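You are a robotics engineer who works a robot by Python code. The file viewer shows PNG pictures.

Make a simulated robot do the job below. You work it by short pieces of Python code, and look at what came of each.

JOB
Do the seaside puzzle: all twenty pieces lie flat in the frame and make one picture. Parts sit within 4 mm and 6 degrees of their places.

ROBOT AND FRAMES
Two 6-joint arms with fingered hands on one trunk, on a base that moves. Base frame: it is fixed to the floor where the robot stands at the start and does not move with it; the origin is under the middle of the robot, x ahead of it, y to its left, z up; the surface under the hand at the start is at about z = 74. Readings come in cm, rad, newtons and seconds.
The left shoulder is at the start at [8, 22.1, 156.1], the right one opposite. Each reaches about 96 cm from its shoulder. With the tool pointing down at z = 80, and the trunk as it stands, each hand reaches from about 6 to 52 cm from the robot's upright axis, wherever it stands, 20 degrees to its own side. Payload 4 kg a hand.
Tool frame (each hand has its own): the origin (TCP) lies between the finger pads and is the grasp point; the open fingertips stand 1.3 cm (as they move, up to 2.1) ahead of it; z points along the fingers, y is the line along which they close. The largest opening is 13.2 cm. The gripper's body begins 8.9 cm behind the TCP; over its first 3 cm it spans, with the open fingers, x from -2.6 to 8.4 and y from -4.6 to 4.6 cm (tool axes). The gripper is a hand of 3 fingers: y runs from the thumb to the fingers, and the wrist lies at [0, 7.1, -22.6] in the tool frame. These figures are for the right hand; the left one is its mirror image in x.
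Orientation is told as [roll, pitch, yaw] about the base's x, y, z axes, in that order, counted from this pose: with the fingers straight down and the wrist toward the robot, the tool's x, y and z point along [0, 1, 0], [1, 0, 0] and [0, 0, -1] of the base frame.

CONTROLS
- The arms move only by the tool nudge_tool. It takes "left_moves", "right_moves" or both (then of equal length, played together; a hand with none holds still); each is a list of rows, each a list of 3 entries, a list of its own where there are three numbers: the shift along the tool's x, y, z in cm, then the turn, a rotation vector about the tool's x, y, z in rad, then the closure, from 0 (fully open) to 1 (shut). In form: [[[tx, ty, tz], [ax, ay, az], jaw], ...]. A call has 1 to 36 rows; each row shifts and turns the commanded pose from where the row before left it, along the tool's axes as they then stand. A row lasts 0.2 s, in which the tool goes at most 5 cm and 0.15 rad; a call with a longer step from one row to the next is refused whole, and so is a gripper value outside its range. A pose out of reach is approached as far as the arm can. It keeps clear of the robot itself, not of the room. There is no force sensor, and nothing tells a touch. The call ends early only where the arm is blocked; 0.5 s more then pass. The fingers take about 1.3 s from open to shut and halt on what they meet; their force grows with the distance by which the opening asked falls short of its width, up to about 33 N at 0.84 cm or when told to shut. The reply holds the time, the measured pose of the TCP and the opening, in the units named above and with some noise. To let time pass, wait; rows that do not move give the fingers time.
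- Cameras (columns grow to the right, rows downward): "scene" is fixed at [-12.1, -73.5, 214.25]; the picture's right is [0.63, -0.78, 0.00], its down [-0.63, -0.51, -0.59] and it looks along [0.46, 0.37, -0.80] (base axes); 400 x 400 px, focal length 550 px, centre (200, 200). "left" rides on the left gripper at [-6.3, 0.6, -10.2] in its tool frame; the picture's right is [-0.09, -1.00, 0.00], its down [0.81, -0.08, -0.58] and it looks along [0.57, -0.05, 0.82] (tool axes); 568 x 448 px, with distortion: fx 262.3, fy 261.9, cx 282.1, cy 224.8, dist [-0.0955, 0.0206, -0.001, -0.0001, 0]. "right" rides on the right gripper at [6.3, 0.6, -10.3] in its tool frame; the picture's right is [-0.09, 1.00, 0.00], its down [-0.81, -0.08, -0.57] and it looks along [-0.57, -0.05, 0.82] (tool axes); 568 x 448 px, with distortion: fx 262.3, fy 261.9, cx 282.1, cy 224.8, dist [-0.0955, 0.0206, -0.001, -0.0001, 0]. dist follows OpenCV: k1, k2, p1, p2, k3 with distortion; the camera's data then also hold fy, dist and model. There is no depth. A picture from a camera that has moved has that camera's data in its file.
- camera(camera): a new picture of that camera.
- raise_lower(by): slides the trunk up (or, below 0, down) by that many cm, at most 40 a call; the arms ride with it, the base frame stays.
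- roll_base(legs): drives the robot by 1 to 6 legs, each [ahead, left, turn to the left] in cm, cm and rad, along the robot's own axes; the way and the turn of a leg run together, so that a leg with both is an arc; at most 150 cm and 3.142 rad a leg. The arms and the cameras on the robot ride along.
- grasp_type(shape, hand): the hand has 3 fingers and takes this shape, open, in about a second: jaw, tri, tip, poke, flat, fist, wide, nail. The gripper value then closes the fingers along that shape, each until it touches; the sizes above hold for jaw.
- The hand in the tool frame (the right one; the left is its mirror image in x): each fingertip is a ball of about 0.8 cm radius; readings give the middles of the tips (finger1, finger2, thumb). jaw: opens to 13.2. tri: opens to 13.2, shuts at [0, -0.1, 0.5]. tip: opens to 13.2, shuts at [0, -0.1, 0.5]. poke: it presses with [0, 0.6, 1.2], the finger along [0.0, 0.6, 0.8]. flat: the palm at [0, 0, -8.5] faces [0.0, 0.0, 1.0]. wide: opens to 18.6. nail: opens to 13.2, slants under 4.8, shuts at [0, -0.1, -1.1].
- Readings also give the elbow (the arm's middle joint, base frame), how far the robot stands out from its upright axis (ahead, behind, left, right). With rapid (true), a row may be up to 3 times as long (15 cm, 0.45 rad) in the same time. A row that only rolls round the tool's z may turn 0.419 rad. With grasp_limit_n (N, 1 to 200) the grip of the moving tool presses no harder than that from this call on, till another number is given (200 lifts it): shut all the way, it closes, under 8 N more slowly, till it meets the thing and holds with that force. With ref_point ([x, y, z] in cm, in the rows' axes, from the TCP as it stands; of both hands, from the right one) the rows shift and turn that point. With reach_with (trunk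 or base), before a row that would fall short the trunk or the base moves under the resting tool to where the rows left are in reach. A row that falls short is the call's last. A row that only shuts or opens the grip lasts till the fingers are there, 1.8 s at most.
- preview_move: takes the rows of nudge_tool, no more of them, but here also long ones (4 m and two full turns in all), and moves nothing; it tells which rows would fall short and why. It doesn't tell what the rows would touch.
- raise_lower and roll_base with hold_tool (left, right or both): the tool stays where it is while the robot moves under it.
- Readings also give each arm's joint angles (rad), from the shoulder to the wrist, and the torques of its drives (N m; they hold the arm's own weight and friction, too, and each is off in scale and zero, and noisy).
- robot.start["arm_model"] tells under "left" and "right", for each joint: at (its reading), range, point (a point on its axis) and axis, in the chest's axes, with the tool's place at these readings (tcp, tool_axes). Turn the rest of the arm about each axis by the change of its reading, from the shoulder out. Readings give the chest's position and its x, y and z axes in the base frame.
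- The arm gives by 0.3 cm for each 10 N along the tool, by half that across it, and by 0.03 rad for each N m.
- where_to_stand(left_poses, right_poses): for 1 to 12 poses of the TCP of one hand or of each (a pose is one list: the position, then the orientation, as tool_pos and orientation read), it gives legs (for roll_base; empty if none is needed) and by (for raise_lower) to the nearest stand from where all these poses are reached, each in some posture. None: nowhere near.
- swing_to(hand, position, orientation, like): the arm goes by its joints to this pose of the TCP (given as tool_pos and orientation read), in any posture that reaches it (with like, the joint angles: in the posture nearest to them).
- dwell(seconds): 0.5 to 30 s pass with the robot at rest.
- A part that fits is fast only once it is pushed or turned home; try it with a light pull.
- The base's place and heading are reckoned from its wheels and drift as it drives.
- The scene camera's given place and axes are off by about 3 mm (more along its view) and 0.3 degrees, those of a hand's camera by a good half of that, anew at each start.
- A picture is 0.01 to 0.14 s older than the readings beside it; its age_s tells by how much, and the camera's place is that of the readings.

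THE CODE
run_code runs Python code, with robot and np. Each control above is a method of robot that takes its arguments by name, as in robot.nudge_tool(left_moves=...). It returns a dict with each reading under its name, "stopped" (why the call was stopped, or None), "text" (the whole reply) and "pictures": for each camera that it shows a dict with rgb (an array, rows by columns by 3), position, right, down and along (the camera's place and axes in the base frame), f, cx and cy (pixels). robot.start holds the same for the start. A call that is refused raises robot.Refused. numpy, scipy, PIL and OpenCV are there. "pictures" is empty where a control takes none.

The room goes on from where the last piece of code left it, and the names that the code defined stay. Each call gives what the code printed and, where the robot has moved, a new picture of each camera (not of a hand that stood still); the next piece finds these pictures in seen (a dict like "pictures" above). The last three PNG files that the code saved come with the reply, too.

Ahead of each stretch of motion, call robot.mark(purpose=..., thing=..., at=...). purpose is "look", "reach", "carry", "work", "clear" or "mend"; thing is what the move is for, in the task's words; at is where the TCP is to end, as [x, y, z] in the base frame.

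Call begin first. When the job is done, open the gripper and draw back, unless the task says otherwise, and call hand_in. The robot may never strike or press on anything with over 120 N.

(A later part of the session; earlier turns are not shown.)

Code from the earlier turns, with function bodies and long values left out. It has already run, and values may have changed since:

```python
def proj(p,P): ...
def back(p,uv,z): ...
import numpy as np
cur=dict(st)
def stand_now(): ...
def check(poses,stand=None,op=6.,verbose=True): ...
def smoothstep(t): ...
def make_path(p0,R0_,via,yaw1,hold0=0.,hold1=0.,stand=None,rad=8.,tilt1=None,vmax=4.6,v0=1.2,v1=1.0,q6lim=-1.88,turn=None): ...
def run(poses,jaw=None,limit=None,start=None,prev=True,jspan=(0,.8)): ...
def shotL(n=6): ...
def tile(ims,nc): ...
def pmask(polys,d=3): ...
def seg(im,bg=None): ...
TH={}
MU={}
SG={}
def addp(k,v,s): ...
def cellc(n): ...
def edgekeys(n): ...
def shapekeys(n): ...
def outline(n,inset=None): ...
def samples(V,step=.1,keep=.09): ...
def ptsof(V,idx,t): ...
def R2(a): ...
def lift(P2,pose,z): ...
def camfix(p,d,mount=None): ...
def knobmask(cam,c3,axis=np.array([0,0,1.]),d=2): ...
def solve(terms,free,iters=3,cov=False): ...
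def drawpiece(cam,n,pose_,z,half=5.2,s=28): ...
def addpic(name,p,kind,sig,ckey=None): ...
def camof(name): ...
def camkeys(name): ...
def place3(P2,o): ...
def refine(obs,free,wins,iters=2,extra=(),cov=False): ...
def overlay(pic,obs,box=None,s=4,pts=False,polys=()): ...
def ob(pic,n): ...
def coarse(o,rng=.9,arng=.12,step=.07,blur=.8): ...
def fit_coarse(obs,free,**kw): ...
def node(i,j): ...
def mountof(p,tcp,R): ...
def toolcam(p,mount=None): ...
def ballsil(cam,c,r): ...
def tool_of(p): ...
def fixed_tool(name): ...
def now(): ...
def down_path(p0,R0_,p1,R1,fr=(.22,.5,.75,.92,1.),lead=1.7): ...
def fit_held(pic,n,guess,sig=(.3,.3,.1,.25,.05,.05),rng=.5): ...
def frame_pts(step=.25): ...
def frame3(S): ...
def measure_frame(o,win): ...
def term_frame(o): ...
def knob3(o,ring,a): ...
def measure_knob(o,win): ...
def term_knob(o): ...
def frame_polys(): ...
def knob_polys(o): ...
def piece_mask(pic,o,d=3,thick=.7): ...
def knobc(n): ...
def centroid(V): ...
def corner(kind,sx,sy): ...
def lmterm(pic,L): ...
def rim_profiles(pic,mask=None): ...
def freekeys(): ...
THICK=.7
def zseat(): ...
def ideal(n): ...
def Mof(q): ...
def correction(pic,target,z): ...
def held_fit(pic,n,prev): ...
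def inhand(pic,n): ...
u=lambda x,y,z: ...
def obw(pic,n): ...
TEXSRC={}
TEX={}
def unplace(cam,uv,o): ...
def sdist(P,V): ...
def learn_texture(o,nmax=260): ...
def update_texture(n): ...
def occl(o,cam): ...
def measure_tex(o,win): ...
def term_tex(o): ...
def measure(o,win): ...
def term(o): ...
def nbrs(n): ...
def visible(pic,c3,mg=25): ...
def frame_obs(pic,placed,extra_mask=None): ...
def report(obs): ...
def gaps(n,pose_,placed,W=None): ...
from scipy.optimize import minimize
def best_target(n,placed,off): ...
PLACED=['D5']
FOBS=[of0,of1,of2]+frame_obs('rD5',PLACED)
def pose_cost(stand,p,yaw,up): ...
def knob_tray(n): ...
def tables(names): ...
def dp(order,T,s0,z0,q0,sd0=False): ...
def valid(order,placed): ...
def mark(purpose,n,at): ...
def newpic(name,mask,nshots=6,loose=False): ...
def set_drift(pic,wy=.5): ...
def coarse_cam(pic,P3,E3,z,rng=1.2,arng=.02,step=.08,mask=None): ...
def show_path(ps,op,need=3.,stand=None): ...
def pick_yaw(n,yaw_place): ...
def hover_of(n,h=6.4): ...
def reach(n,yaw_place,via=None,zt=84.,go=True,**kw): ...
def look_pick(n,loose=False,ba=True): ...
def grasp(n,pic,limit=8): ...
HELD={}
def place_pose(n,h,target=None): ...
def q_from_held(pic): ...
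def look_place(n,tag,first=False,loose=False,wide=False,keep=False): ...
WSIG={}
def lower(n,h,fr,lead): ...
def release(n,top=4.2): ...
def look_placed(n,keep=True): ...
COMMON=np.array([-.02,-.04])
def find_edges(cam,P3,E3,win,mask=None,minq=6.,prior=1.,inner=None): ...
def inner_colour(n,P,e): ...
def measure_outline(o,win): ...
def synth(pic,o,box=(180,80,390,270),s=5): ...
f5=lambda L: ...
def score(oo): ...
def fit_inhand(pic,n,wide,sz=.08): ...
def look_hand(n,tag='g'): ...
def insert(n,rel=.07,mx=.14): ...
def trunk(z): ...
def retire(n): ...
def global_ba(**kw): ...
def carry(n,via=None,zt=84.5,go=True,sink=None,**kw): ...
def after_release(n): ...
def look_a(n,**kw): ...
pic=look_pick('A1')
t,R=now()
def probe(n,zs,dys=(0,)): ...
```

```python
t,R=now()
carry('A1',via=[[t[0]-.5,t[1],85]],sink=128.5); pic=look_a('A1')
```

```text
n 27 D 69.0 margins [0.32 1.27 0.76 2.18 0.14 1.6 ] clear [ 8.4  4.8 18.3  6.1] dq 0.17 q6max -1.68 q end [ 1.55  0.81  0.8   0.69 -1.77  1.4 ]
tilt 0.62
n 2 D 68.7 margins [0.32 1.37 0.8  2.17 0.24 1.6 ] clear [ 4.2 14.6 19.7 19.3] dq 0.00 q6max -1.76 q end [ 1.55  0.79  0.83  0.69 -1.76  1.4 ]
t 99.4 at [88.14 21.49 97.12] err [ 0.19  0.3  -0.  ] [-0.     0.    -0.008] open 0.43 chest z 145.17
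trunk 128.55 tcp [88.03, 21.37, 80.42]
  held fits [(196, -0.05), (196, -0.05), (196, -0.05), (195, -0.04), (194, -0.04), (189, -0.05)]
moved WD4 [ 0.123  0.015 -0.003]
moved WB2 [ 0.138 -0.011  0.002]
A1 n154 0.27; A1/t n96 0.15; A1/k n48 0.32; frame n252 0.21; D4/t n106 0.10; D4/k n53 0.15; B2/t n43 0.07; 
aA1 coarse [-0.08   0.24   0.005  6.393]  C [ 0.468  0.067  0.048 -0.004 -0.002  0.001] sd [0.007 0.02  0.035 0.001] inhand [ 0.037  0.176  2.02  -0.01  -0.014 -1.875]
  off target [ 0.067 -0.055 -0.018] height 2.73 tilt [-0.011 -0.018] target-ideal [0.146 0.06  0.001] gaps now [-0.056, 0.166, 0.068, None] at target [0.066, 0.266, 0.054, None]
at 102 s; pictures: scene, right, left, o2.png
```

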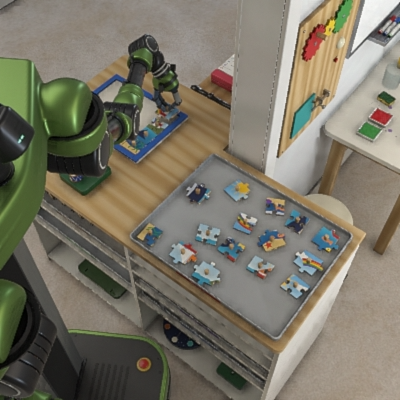

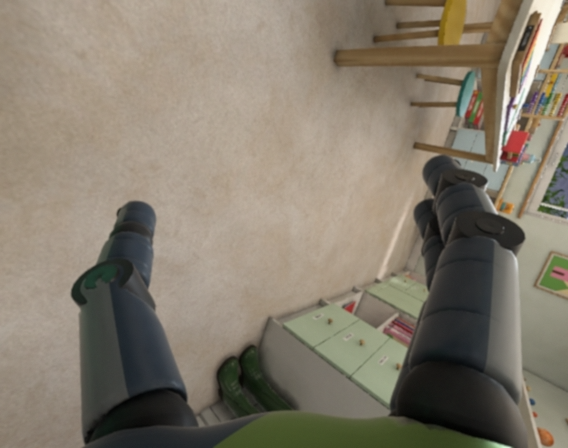

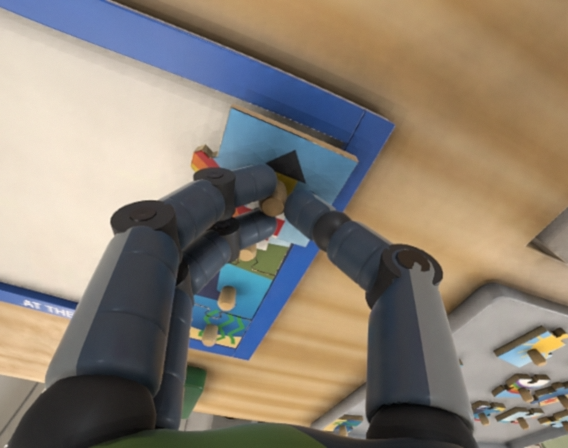

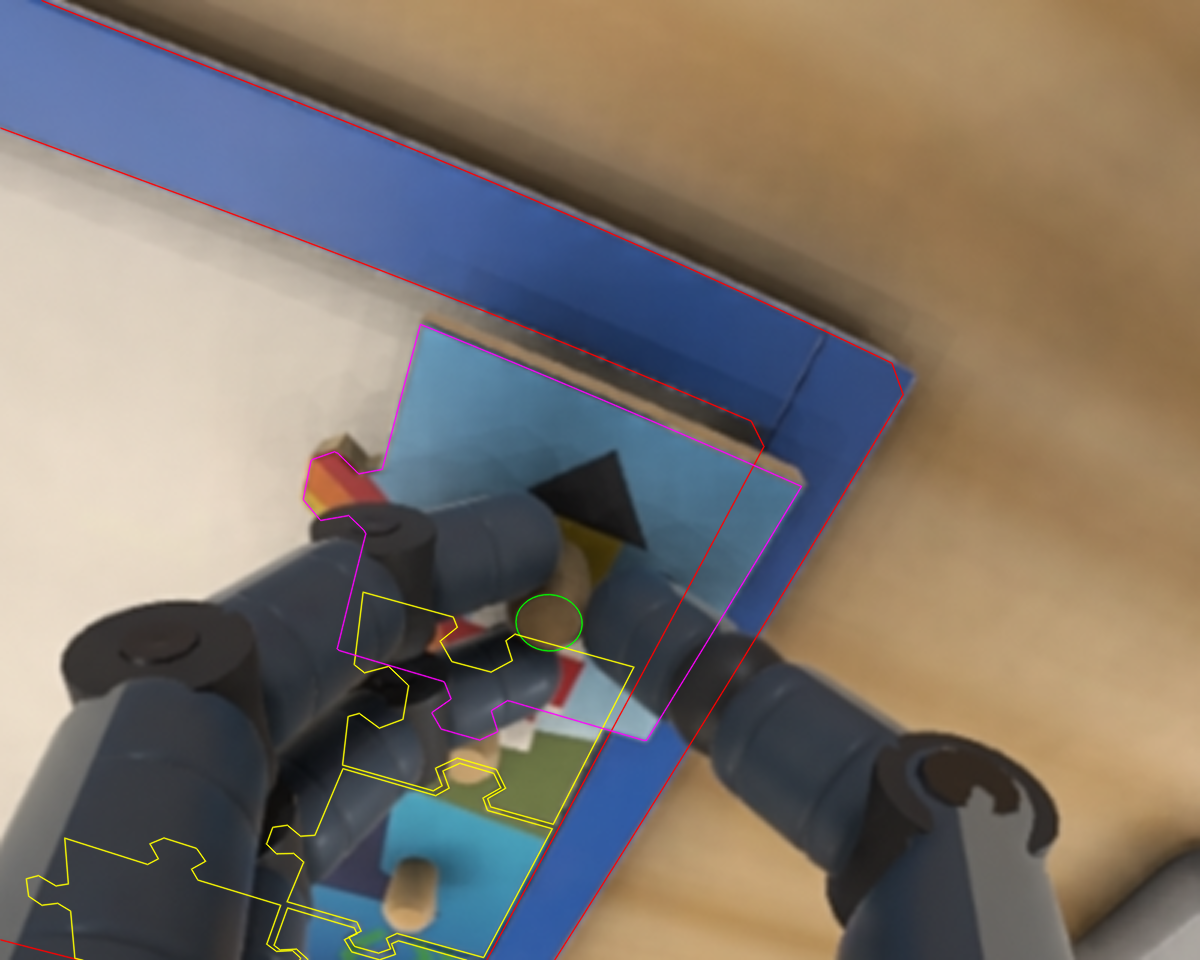

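```python
EPOCH={'rD5':1,'aD4':1,'rD4':2,'aB2':2,'rB2':3,'aC1':3,'rC1':4,'aA1':4}
for o in FOBS:
    if o.get('pose','')[:1]=='X':
        k='X%d%s'%(EPOCH[o['pic']],o['n'])
        if k not in TH: addp(k,TH[o['pose']],[.3,.3,.02])
        o['pose']=k
for k in [k for k in TH if k[0]=='X' and not k[1].isdigit()]: del TH[k],MU[k],SG[k]
def retire(_=None):
    for o in FOBS:
        if o.get('pose','')[:1]=='W':
            k='X%d%s'%(len(PLACED),o['n'])
            if k not in TH: addp(k,TH[o['pose']],[.3,.3,.02])
            o['pose']=k
SG['c'][:]=.15
def sync():
    for n in PLACED:
        k='X%d%s'%(len(PLACED),n)
        if k in TH and sum(len(o['w']) for o in FOBS if o.get('pose')==k)>80: TH['W'+n][:]=TH[k]; MU['W'+n]=TH[k].copy()
for i in range(3): global_ba()
sync(); print({m:(TH['W'+m]-ideal(m)).round(3).tolist() for m in PLACED})
for pic_ in ('rC1','aA1','aC1','aB2'): print(pic_,TH['C'+pic_].round(3)); report([o for o in FOBS if o['pic']==pic_])
```

```text
BA 5s size [5.786 6.2  ] g [0.131] z [75.189] mount [0.228 0.017 0.168 0.003 0.003 0.002] F [79.691 34.006 -0.007] Fz [75.756] Fdim [11.676 15.586  1.985  0.761] c [0.096] Wz [75.849] sd c [0.018] sd g [0.005]
BA 5s size [5.778 6.191] g [0.13] z [75.219] mount [0.232 0.017 0.17  0.003 0.003 0.002] F [79.677 33.985 -0.007] Fz [75.785] Fdim [11.657 15.558  1.98   0.76 ] c [0.09] Wz [75.875] sd c [0.018] sd g [0.005]
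BA 5s size [5.774 6.186] g [0.13] z [75.232] mount [0.234 0.017 0.174 0.003 0.003 0.002] F [79.669 33.971 -0.007] Fz [75.805] Fdim [11.642 15.538  1.977  0.759] c [0.083] Wz [75.893] sd c [0.018] sd g [0.005]
{'D5': [0.052, -0.002, -0.012], 'D4': [0.135, 0.022, 0.003], 'B2': [0.133, 0.118, 0.016], 'C1': [0.169, 0.105, -0.014]}
rC1 [ 0.139  0.038 -0.047  0.002  0.001  0.001]
frame n577 0.09; D5/t n242 0.12; D5/k n53 0.19; D4 n10 0.55; D4/t n177 0.07; D4/k n53 0.17; B2 n19 0.06; B2/t n73 0.06; C1 n148 0.28; C1/t n246 0.09; C1/k n52 0.30; 
aA1 [ 0.276  0.111  0.005 -0.003 -0.001  0.002]
frame n254 0.18; D4/t n106 0.09; D4/k n52 0.14; B2/t n43 0.11; 
aC1 [ 0.249  0.034 -0.048 -0.    -0.     0.   ]
frame n605 0.09; D5 n12 0.39; D5/t n256 0.13; D5/k n52 0.18; D4 n11 0.61; D4/t n216 0.07; D4/k n55 0.13; B2 n39 0.11; B2/t n130 0.07; B2/k n55 0.38; 
aB2 [ 0.176  0.092  0.197 -0.001  0.001 -0.001]
frame n254 0.11; D4 n83 0.26; D4/t n189 0.14; D4/k n47 0.17;
at 102 s; pictures: none, as the robot has not moved
```

```python
TEXSIZE={}
_ut=update_texture
def update_texture(n): _ut(n); TEXSIZE[n]=TH['size'].copy()
for n in TEXSRC: update_texture(n)
def term_tex(o):
    def f():
        uv=proj(camof(o['pic']),place3(TEX[o['n']][0][o['ti']]*(TH['size']/TEXSIZE[o['n']]).mean(),o)); return ((uv-o['tgt'])*o['nm']).sum(1)*o['w']/.45
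    return ([o['pose'],'size']+([o['z']] if 'z' in o else [])+camkeys(o['pic']),f,.9)
for i in range(4): global_ba(iters=3)
sync(); print({m:(TH['W'+m]-ideal(m)).round(3).tolist() for m in PLACED})
for n in PLACED: WSIG['W'+n]=[.02,.02,.003]
pic=look_place('A1','a',wide=True)
```

```text
BA 7s size [5.805 6.22 ] g [0.133] z [75.135] mount [0.221 0.013 0.176 0.003 0.003 0.001] F [79.701 34.025 -0.006] Fz [75.728] Fdim [11.695 15.61   1.987  0.762] c [0.073] Wz [75.816] sd c [0.012] sd g [0.005]
BA 8s size [5.806 6.221] g [0.133] z [75.132] mount [0.221 0.013 0.178 0.003 0.003 0.001] F [79.698 34.02  -0.006] Fz [75.732] Fdim [11.69  15.604  1.986  0.762] c [0.064] Wz [75.82] sd c [0.012] sd g [0.005]
BA 7s size [5.807 6.222] g [0.133] z [75.131] mount [0.221 0.013 0.179 0.003 0.003 0.001] F [79.698 34.019 -0.006] Fz [75.733] Fdim [11.689 15.603  1.986  0.762] c [0.063] Wz [75.821] sd c [0.012] sd g [0.005]
BA 7s size [5.807 6.222] g [0.134] z [75.132] mount [0.221 0.013 0.177 0.003 0.003 0.001] F [79.697 34.02  -0.006] Fz [75.732] Fdim [11.69  15.604  1.986  0.762] c [0.063] Wz [75.823] sd c [0.012] sd g [0.005]
{'D5': [0.069, 0.016, -0.012], 'D4': [0.147, 0.043, 0.004], 'B2': [0.134, 0.138, 0.015], 'C1': [0.186, 0.117, -0.013]}
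  held fits [(197, -0.04), (196, -0.03), (196, -0.03), (196, -0.03), (195, -0.03), (149, -0.06)]
A1 n154 0.28; A1/t n96 0.19; A1/k n48 0.25; frame n252 0.17; D4/t n106 0.08; D4/k n52 0.17; B2/t n42 0.08; 
aA1_1 coarse [0.16  0.    0.    6.395]  C [ 0.368  0.092 -0.021 -0.003  0.     0.002] sd [0.007 0.016 0.027 0.001] inhand [ 0.058  0.17   2.054 -0.01  -0.016 -1.874]
  off target [ 0.02  -0.066 -0.018] height 2.65 tilt [-0.01  -0.018] target-ideal [ 0.097  0.091 -0.   ] gaps now [-0.033, 0.092, 0.003, None] at target [0.046, 0.207, 0.035, None]
at 102 s; pictures: o2.png
```

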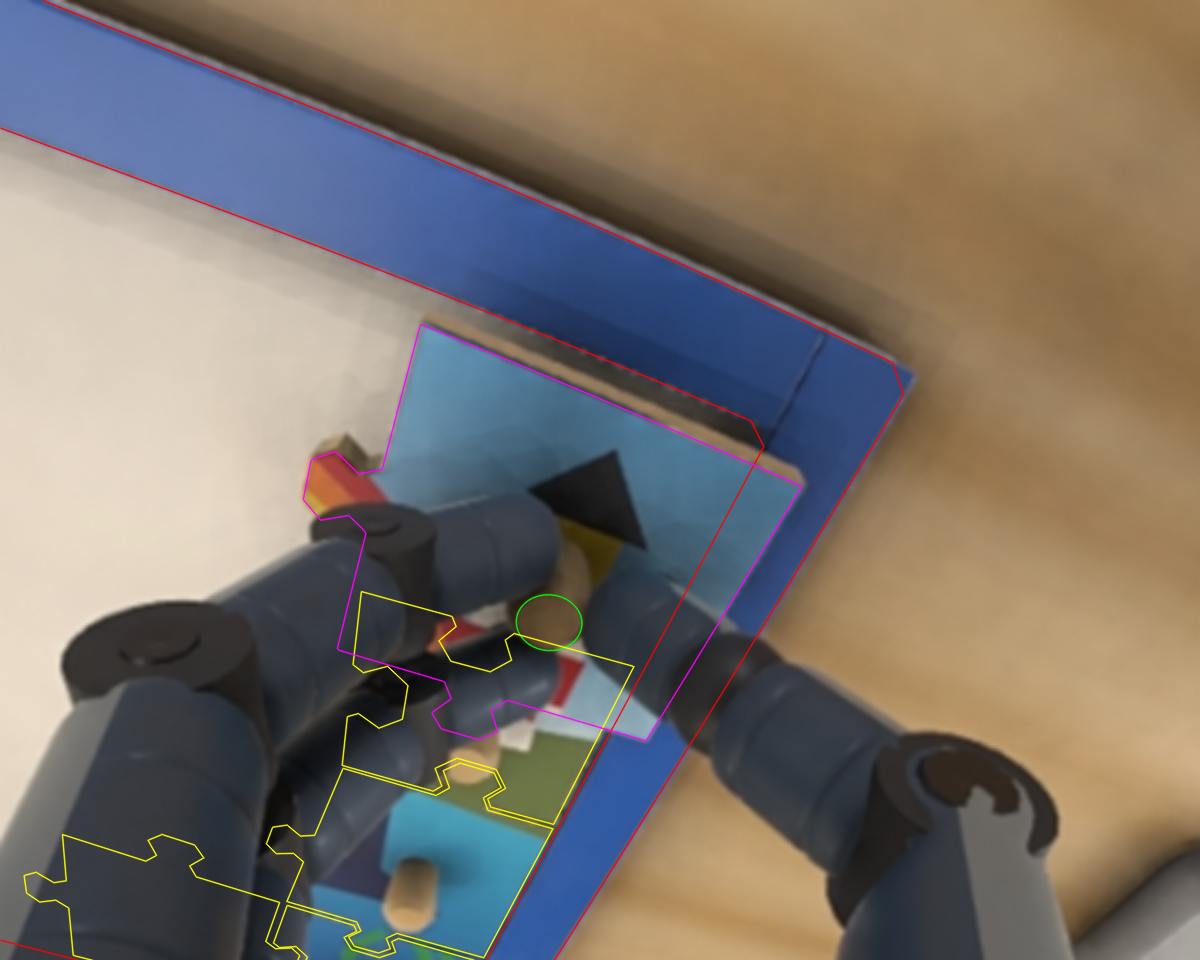

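```python
def best_target(n,placed,off,ignore=None):
    ignore=IGN[0] if ignore is None else ignore
    want=ideal(n)+np.r_[off,0]; sc=np.array([.1,.1,.012])
    def cost(x):
        g=gaps(n,want+x*sc,placed,ignore)[1]; return .012*np.log(np.exp(-np.minimum(g,.14)/.012).sum()+np.exp(-.115/.012))*60+.5*(x@x)
    return want+minimize(cost,np.zeros(3),method='Nelder-Mead',options=dict(xatol=.01,fatol=1e-3,initial_simplex=np.vstack([np.zeros(3),.4*np.eye(3)]))).x*sc
def gaps(n,pose_,placed,ignore=()):
    V=lift(outline(n)[0],pose_,0)[:,:2]; out=[];al=[]
    for k,b in enumerate(nbrs(n)):
        if b=='wall':
            L=(V-TH['F'][:2])@R2(TH['F'][2]); d=[TH['Fdim'][0]-L[:,0],TH['Fdim'][1]+L[:,1],TH['Fdim'][0]+L[:,0],TH['Fdim'][1]-L[:,1]][k]
        elif b in placed:
            U=lift(outline(b)[0],TH['W'+b],0)[:,:2]; d=np.r_[sdist(V,U),sdist(U,V)]
        else: out.append(None); continue
        out.append(round(float(d.min()),3))
        if k not in ignore: al.append(np.sort(d)[:12])
    return out,(np.concatenate(al) if al else np.array([1.]))
IGN=[()]
def rel_pose(tg,h,tilt=(0,0)):
    """tool pose that puts the held piece's underside centre over tg, h above the frame's floor, tilted by the rotation vector tilt"""
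    pic=HELD['pic']; q=TH['Q'+pic]; t,R=fixed_tool(pic); M=Mof([0,0,tg[2],0,tilt[0],tilt[1]]); T=M@Mof(q).T
    top=np.array([tg[0],tg[1],TH['Wz'][0]-THICK+h])+M[:,2]*THICK; t1=T@(t-np.array([q[0],q[1],q[3]]))+top
    t0,R0=HELD['now']; return t0+R0@(R.T@(t1-t)),R0@(R.T@T@R)
def tiltvec(u,a): u=np.array(u,float)/np.linalg.norm(u); return np.array([-u[1],u[0]])*a
def low_point(n,tilt):
    V=outline(n)[0]; return (V[:,1]*tilt[0]-V[:,0]*tilt[1]).min()
def lower_b(n,tilt=(0,0),above=.24):
    HELD['now']=t,R=now(); p1,R1=rel_pose(HELD['target'],THICK+above-low_point(n,tilt),tilt)
    ps=down_path(t,R,p1,R1,fr=(.3,.62,.87,1.),lead=1.7); show_path(ps,1.5,2.); run(ps,start=(t,R),prev=False); print('  torques',cur['left_joint torques'][1],cur['left_joint torques'][3])
    HELD['tilt']=np.array(tilt,float)
def under(n):
    q=TH['Q'+HELD['pic']]; c=np.array([q[0],q[1],q[3]])-Mof(q)[:,2]*THICK; tg=HELD['target']; po=np.r_[c[:2],q[2]]
    print('  underside off target',(po-tg).round(3),'lowest point over neighbours %.2f'%(c[2]-TH['Wz'][0]+low_point(n,q[4:])),'gaps',gaps(n,po,PLACED)[0]); return po-tg
IGN[0]=(0,); HELD['target']=best_target('A1',PLACED,COMMON); print((HELD['target']-ideal('A1')).round(3),gaps('A1',HELD['target'],PLACED)[0])
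lower_b('A1',tiltvec((-1,0),.055)); pic=look_place('A1','b'); under('A1')
```

```text
[0.158 0.135 0.001] [-0.016, 0.251, 0.1, None]
n 4 D 68.8 margins [0.31 1.37 0.78 2.17 0.26 1.62] clear [ 3.9 14.7 18.6 18.9] dq 0.02 q6max -1.72 q end [ 1.56  0.77  0.82  0.69 -1.72  1.37]
t 103.3 at [87.94 21.4  78.87] err [ 0.01 -0.09 -0.2 ] [-0.001  0.007  0.005] open 0.43 chest z 128.54
  torques 19.89 8.35
  held fits [(179, 0.03), (177, 0.04), (173, 0.02)]
A1 n151 0.39; A1/t n97 0.13; A1/k n46 0.32; frame n203 0.14; D4/t n111 0.09; D4/k n51 0.10; B2/t n52 0.07; 
bA1 coarse [0.16  0.24  0.01  6.625]  C [ 0.348  0.085  0.081 -0.003  0.     0.002] sd [0.009 0.017 0.027 0.001] inhand [ 0.04   0.175  2.019 -0.009 -0.018 -1.873]
  off target [-0.041 -0.052  0.008] height 1.18 tilt [-0.    -0.052] target-ideal [0.169 0.137 0.001] gaps now [-0.009, 0.177, 0.024, None] at target [-0.027, 0.252, 0.099, None]
  underside off target [-0.005 -0.052  0.008] lowest point over neighbours 0.26 gaps [-0.046, 0.177, 0.041, None]
at 103 s; pictures: scene, left, o2.png
```

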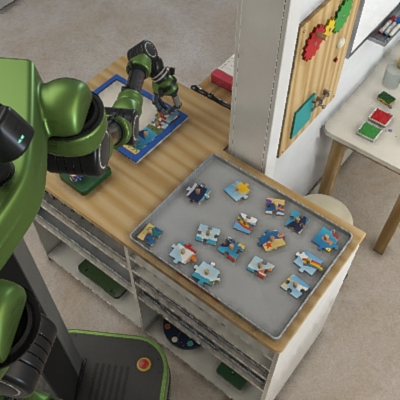

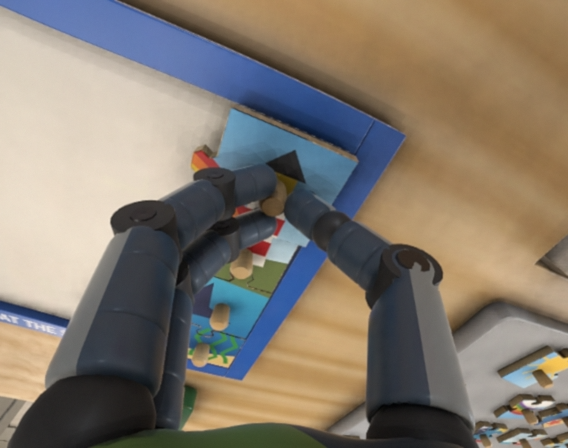

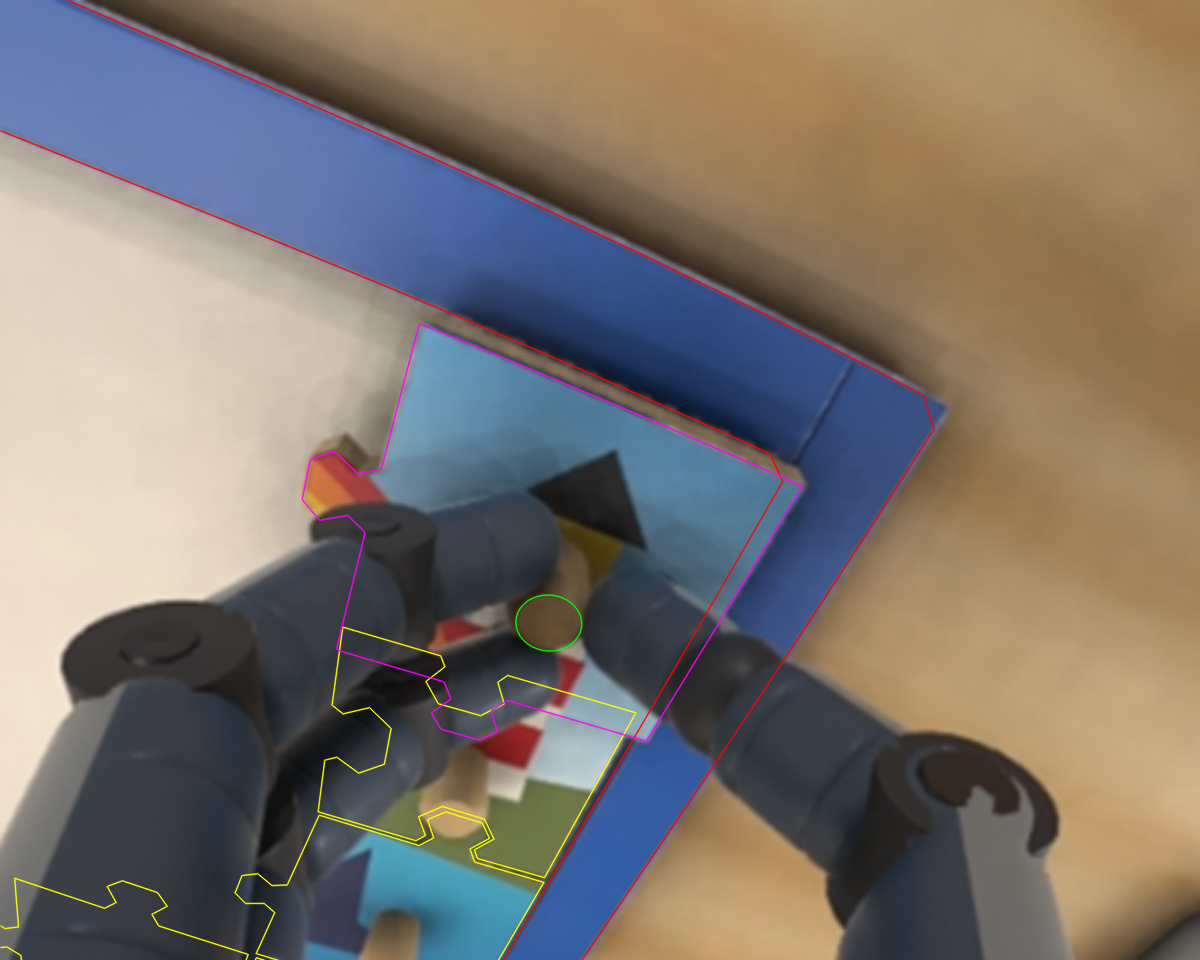

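```python
def insert_t(n,fin_off,depth=.3):
    HELD['now']=t,R=now(); tg=HELD['target']; tl=HELD['tilt']; lp=-low_point(n,tl); q=TH['Q'+HELD['pic']]
    h=q[3]-TH['Wz'][0]; fin=ideal(n)+fin_off; he=THICK-depth+lp; mid=(tg+fin)/2
    st_=[(tg,max(h-.08,THICK+.1+lp),tl),(tg,THICK-.05+lp,tl),(tg,he,tl),(mid,he-.02,tl),(fin,he-.04,tl),(fin,he*.62,tl*.65),(fin,he*.28,tl*.25),(fin,.03,tl*0)]
    ps=[rel_pose(*s) for s in st_]; show_path(ps,1.5,2.); print('  torques before',cur['left_joint torques'][1],cur['left_joint torques'][3]); run(ps,start=(t,R),prev=False)
    print('  torques',cur['left_joint torques'][1],cur['left_joint torques'][3])
    for b in PLACED: WSIG['W'+b]=[.08,.08,.01] if b in nbrs(n) else [.05,.05,.006]
insert_t('A1',np.array([-.05,.04,0])); IGN[0]=()
pic=look_place('A1','s',wide=True); print((TH['Q'+pic][:3]-ideal('A1')).round(3))
```

```text
n 8 D 70.2 margins [0.31 1.33 0.64 2.17 0.29 1.64] clear [ 3.8 14.6 17.5 18.9] dq 0.05 q6max -1.69 q end [ 1.55  0.83  0.68  0.66 -1.69  1.35]
  torques before 19.89 8.35
t 105.4 at [88.1  21.51 77.83] err [0.22 0.12 0.04] [-0.003 -0.004 -0.   ] open 0.44 chest z 128.54
  torques 20.56 7.72
  held fits [(200, 0.04), (199, 0.03), (198, 0.03), (197, 0.02), (197, 0.02), (191, 0.05)]
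moved WD4 [-0.065  0.033  0.001]
moved WB2 [-0.102 -0.012 -0.01 ]
A1 n155 0.28; A1/t n97 0.14; A1/k n48 0.38; frame n204 0.14; D4/t n106 0.08; D4/k n55 0.24; B2/t n64 0.07; 
sA1 coarse [ 0.16  -0.08  -0.005  6.148]  C [ 0.3    0.203  0.071 -0.002  0.001  0.004] sd [0.012 0.022 0.034 0.001] inhand [ 0.024  0.17   1.99  -0.016 -0.026 -1.867]
  off target [-0.013  0.072  0.008] height 0.04 tilt [-0.008 -0.009] target-ideal [ 0.044  0.103 -0.001] gaps now [0.092, 0.27, 0.1, None] at target [0.097, 0.217, 0.102, None]
[0.032 0.175 0.007]
at 105 s; pictures: scene, left, o2.png
```

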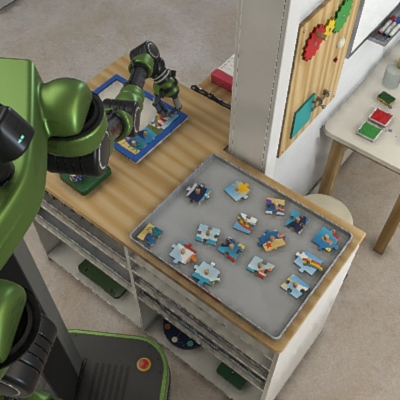

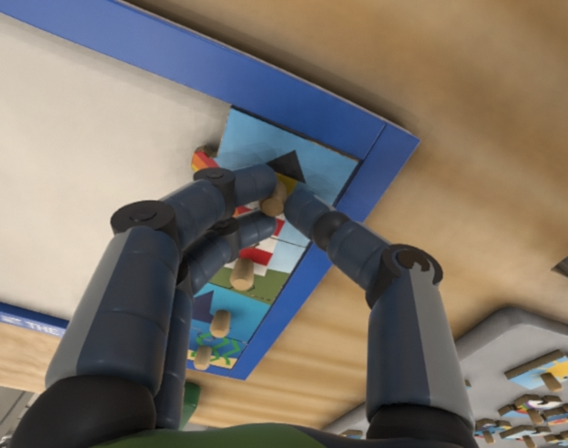

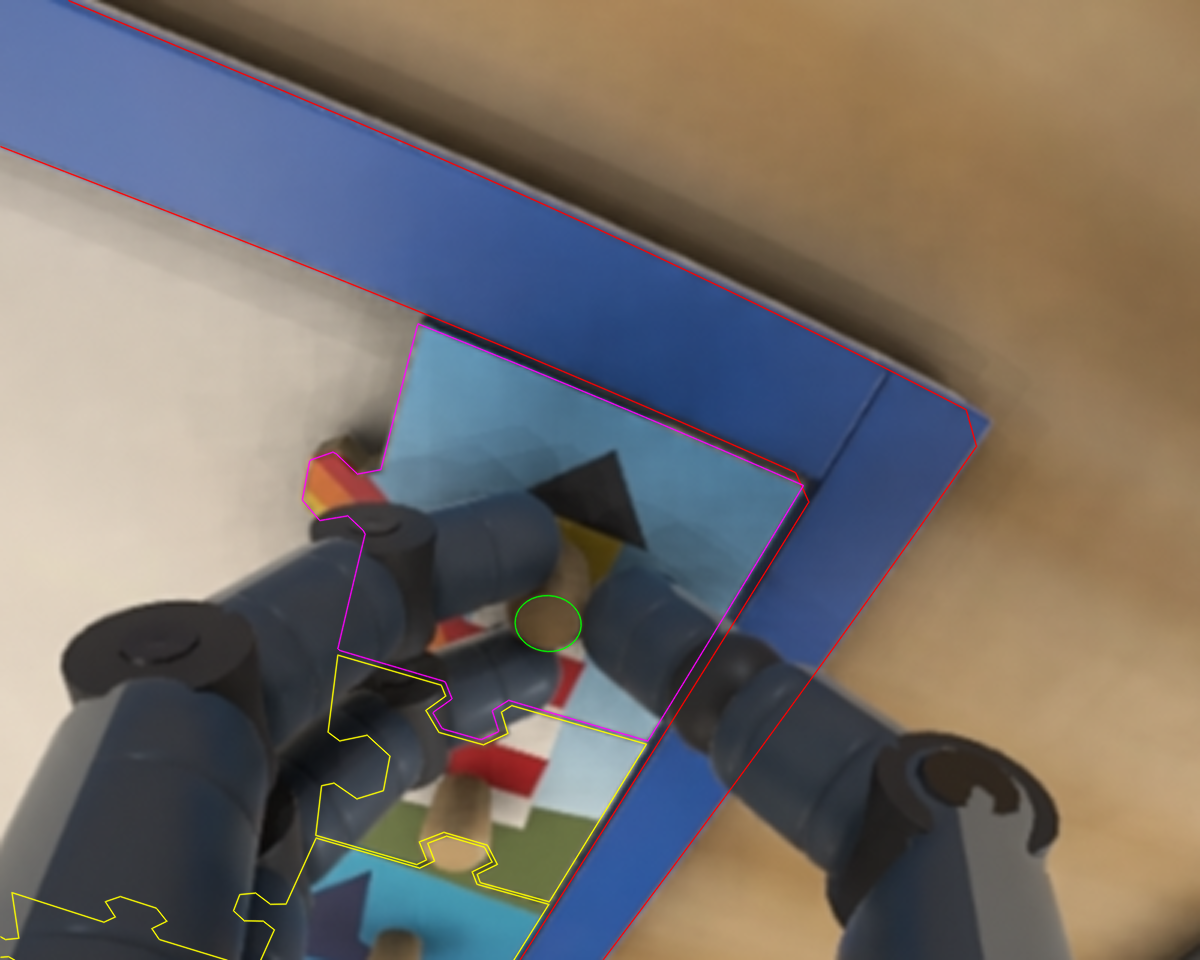

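```python
COMMON=np.array([-.02,-.05])
release('A1'); after_release('A1')
mark('reach','A4',hover_of('A4',2)); trunk(135)
h=hover_of('A4')
reach('A4',np.radians(-45),via=[[76,8,87],[76,-22,85.5]],rad=14); pic=look_pick('A4')
```

```text
moved WD4 [-0.037  0.012 -0.   ]
moved WA1 [-0.033  0.017  0.012]
frame n204 0.08; D4 n70 0.22; D4/t n157 0.09; D4/k n51 0.22; B2 n39 0.18; B2/t n152 0.09; B2/k n56 0.11; A1 n72 0.41; A1/t n260 0.06; A1/k n55 0.39; 
rA1 C [ 0.387  0.086  0.064 -0.003 -0.     0.002] piece-ideal [-0.001  0.191  0.019] height -0.02+-0.03 tilt [0.003 0.001] gaps [0.089, 0.252, 0.048, None]
release shift in tool [0.026 0.026] 0.012
{'D5': [0.069, 0.016, -0.012], 'D4': [0.061, 0.076, 0.004], 'B2': [0.04, 0.137, 0.005], 'C1': [0.186, 0.117, -0.013], 'A1': [-0.001, 0.191, 0.019]}
trunk 134.87 tcp [87.89, 21.59, 88.34]
n 17 D 66.8 margins [0.33 1.23 0.66 2.12 0.13 1.51] clear [ 6.2  5.7 13.6  5.6] dq 0.26 q6max -1.74 q end [ 0.53  0.62  0.99  0.69 -1.74  1.43]
tilt 0.34
t 113.2 at [ 78.73 -37.94  81.59] err [ 0.   -0.01  0.06] [ 0.003 -0.001 -0.   ] open 5.88 chest z 134.86
BA 7s size [5.809 6.224] g [0.13] z [75.122] mount [0.221 0.011 0.186 0.003 0.003 0.002] F [79.699 34.032 -0.006] Fz [75.714] Fdim [11.695 15.611  1.987  0.763] c [0.065] Wz [75.803] sd c [0.012] sd g [0.004]
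hA4 coarse [ 0.24   0.     0.005 13.313] C [ 0.382  0.095 -0.031  0.001  0.002 -0.   ] tex 93 K [-0.    0.03]
A4 n289 0.16; A5 n217 0.14; B3 n236 0.17; B4 n246 0.16; B5 n270 0.11; A4/k n55 0.27; 
knob in tool [-0.13  0.1   6.48]
at 113 s; pictures: scene, right, left, o3.png, o1.png
```

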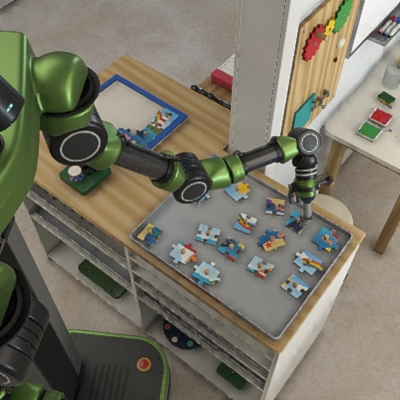

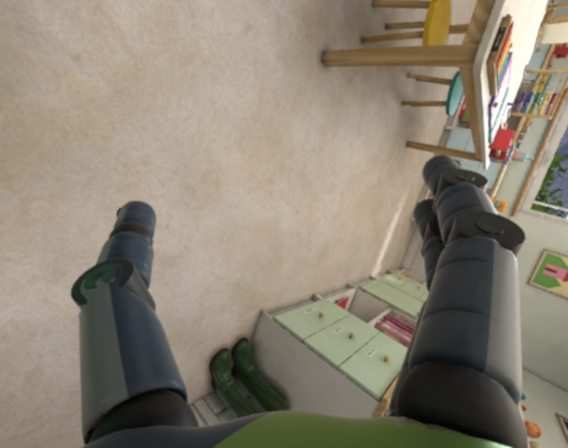

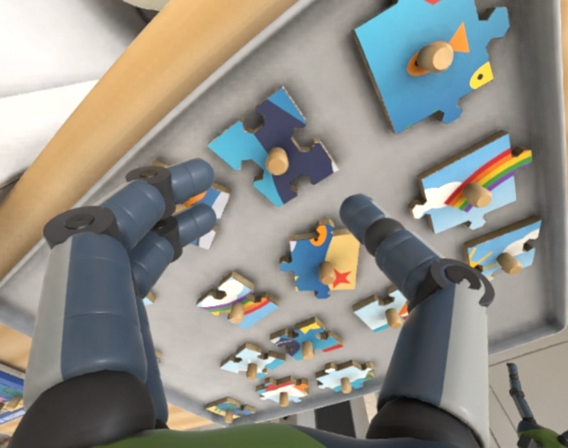

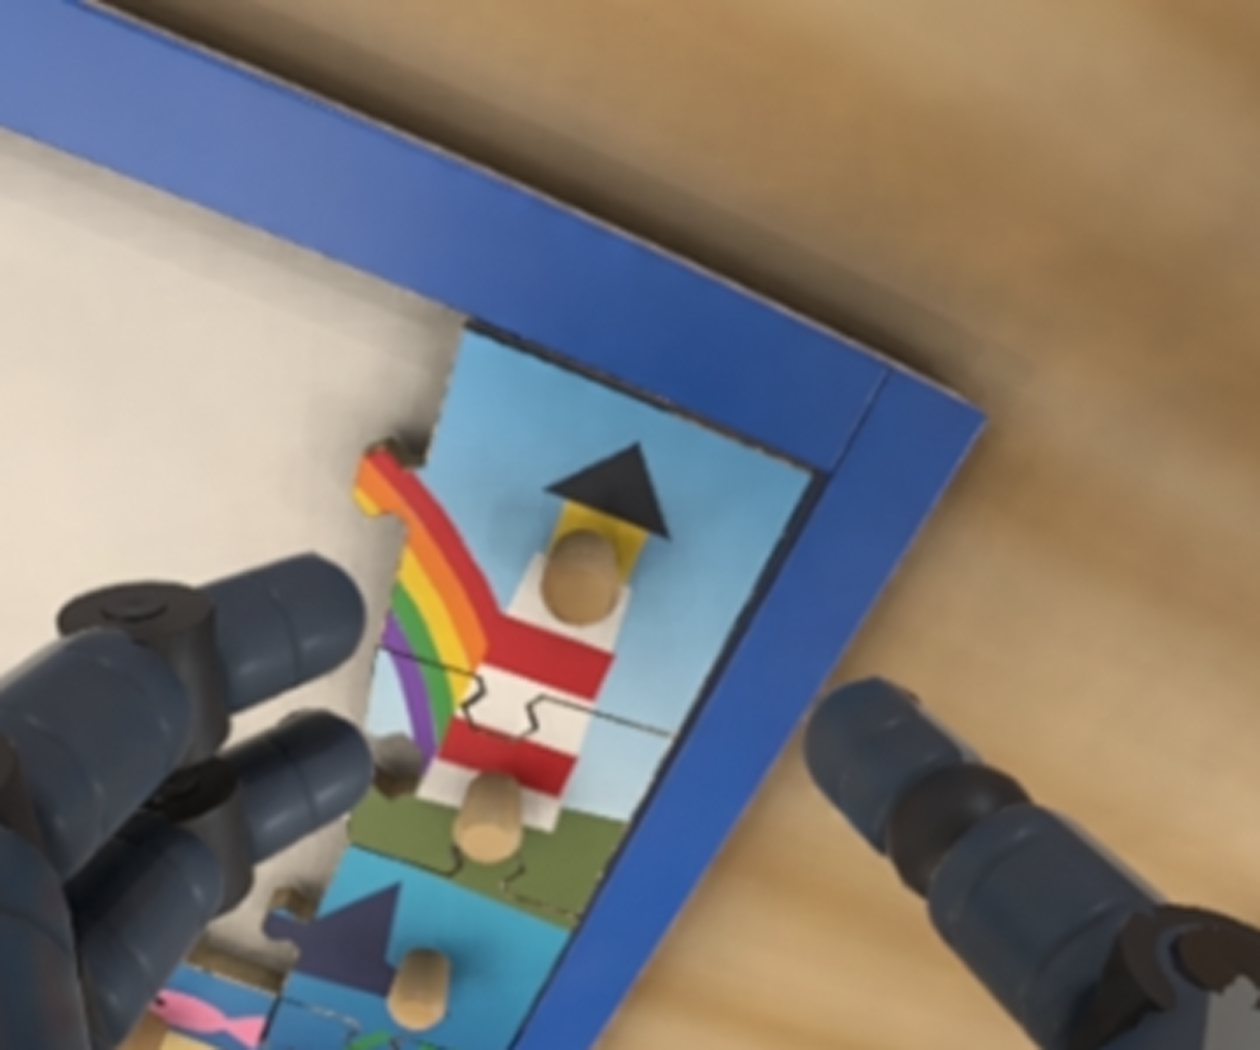

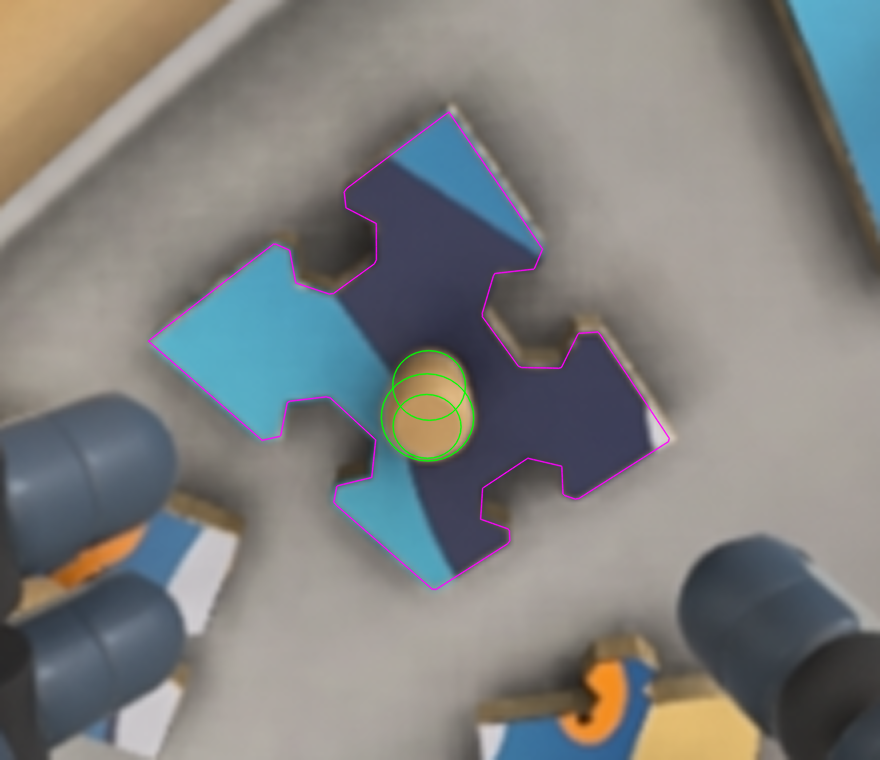

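```python
grasp('A4',pic)
t,R=now(); h=place_pose('A4',2.8)[0]
carry('A4',via=[[t[0],t[1],84.5],[76,-8,85],[h[0],h[1],84.5]]); pic=look_a('A4')
```

```text
n 5 D 68.9 margins [1.34 1.52 0.78 2.18 0.29 1.59] clear [30.3  9.4 16.7 11.7] dq 0.06 q6max -1.62 q end [ 0.52  0.64  0.81  0.68 -1.62  1.34]
t 117.1 grip 0.15 [[-1.14, 1.07, 0.47], [1.14, 0.65, 0.48], [0.0, -0.92, 0.46]] torques 17.35 7.81
  held fits [(186, 0.09), (185, 0.09), (185, 0.09), (185, 0.09), (185, 0.09), (184, 0.08)]
A4 n188 0.34; A4/t n59 0.09; A4/k n53 0.24; 
inhand [ 0.092  0.324  1.761  0.039 -0.009  0.772]
n 23 D 68.0 margins [0.35 1.07 0.55 2.16 0.15 1.62] clear [ 5.7  9.2 13.4  1.8] dq 0.23 q6max -1.66 q end [ 1.52  0.56  1.06 -0.68 -1.79 -1.38]
tilt 0.78
t 122.3 at [75.83 28.1  80.51] err [-0.35  0.16  0.07] [-0.004  0.003  0.002] open 0.0 chest z 134.84
  held fits [(181, 0.09), (181, 0.09), (179, 0.09), (179, 0.09), (179, 0.09), (172, 0.09)]
moved WD5 [-0.037  0.007  0.003]
A4 n171 0.25; A4/t n59 0.06; A4/k n47 0.18; frame n595 0.09; D5/t n22 0.14; D4 n50 0.30; D4/t n220 0.09; D4/k n54 0.16; B2 n49 0.40; B2/t n152 0.08; B2/k n56 0.31; C1 n77 0.18; C1/t n231 0.09; C1/k n55 0.35; A1/t n68 0.05; A1/k n55 0.41; 
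aA4 coarse [ 0.16   0.16   0.    12.823]  C [ 0.13  -0.1   -0.056 -0.     0.001  0.002] sd [0.007 0.007 0.006 0.   ] inhand [ 0.151  0.442  1.666  0.058 -0.034  0.865]
  off target [-0.507  0.096  0.108] height 3.07 tilt [ 0.058 -0.026] target-ideal [ 0.116  0.054 -0.01 ] gaps now [None, -0.061, -0.542, None] at target [None, 0.06, 0.054, None]
at 122 s; pictures: scene, left, o1.png, o2.png
```

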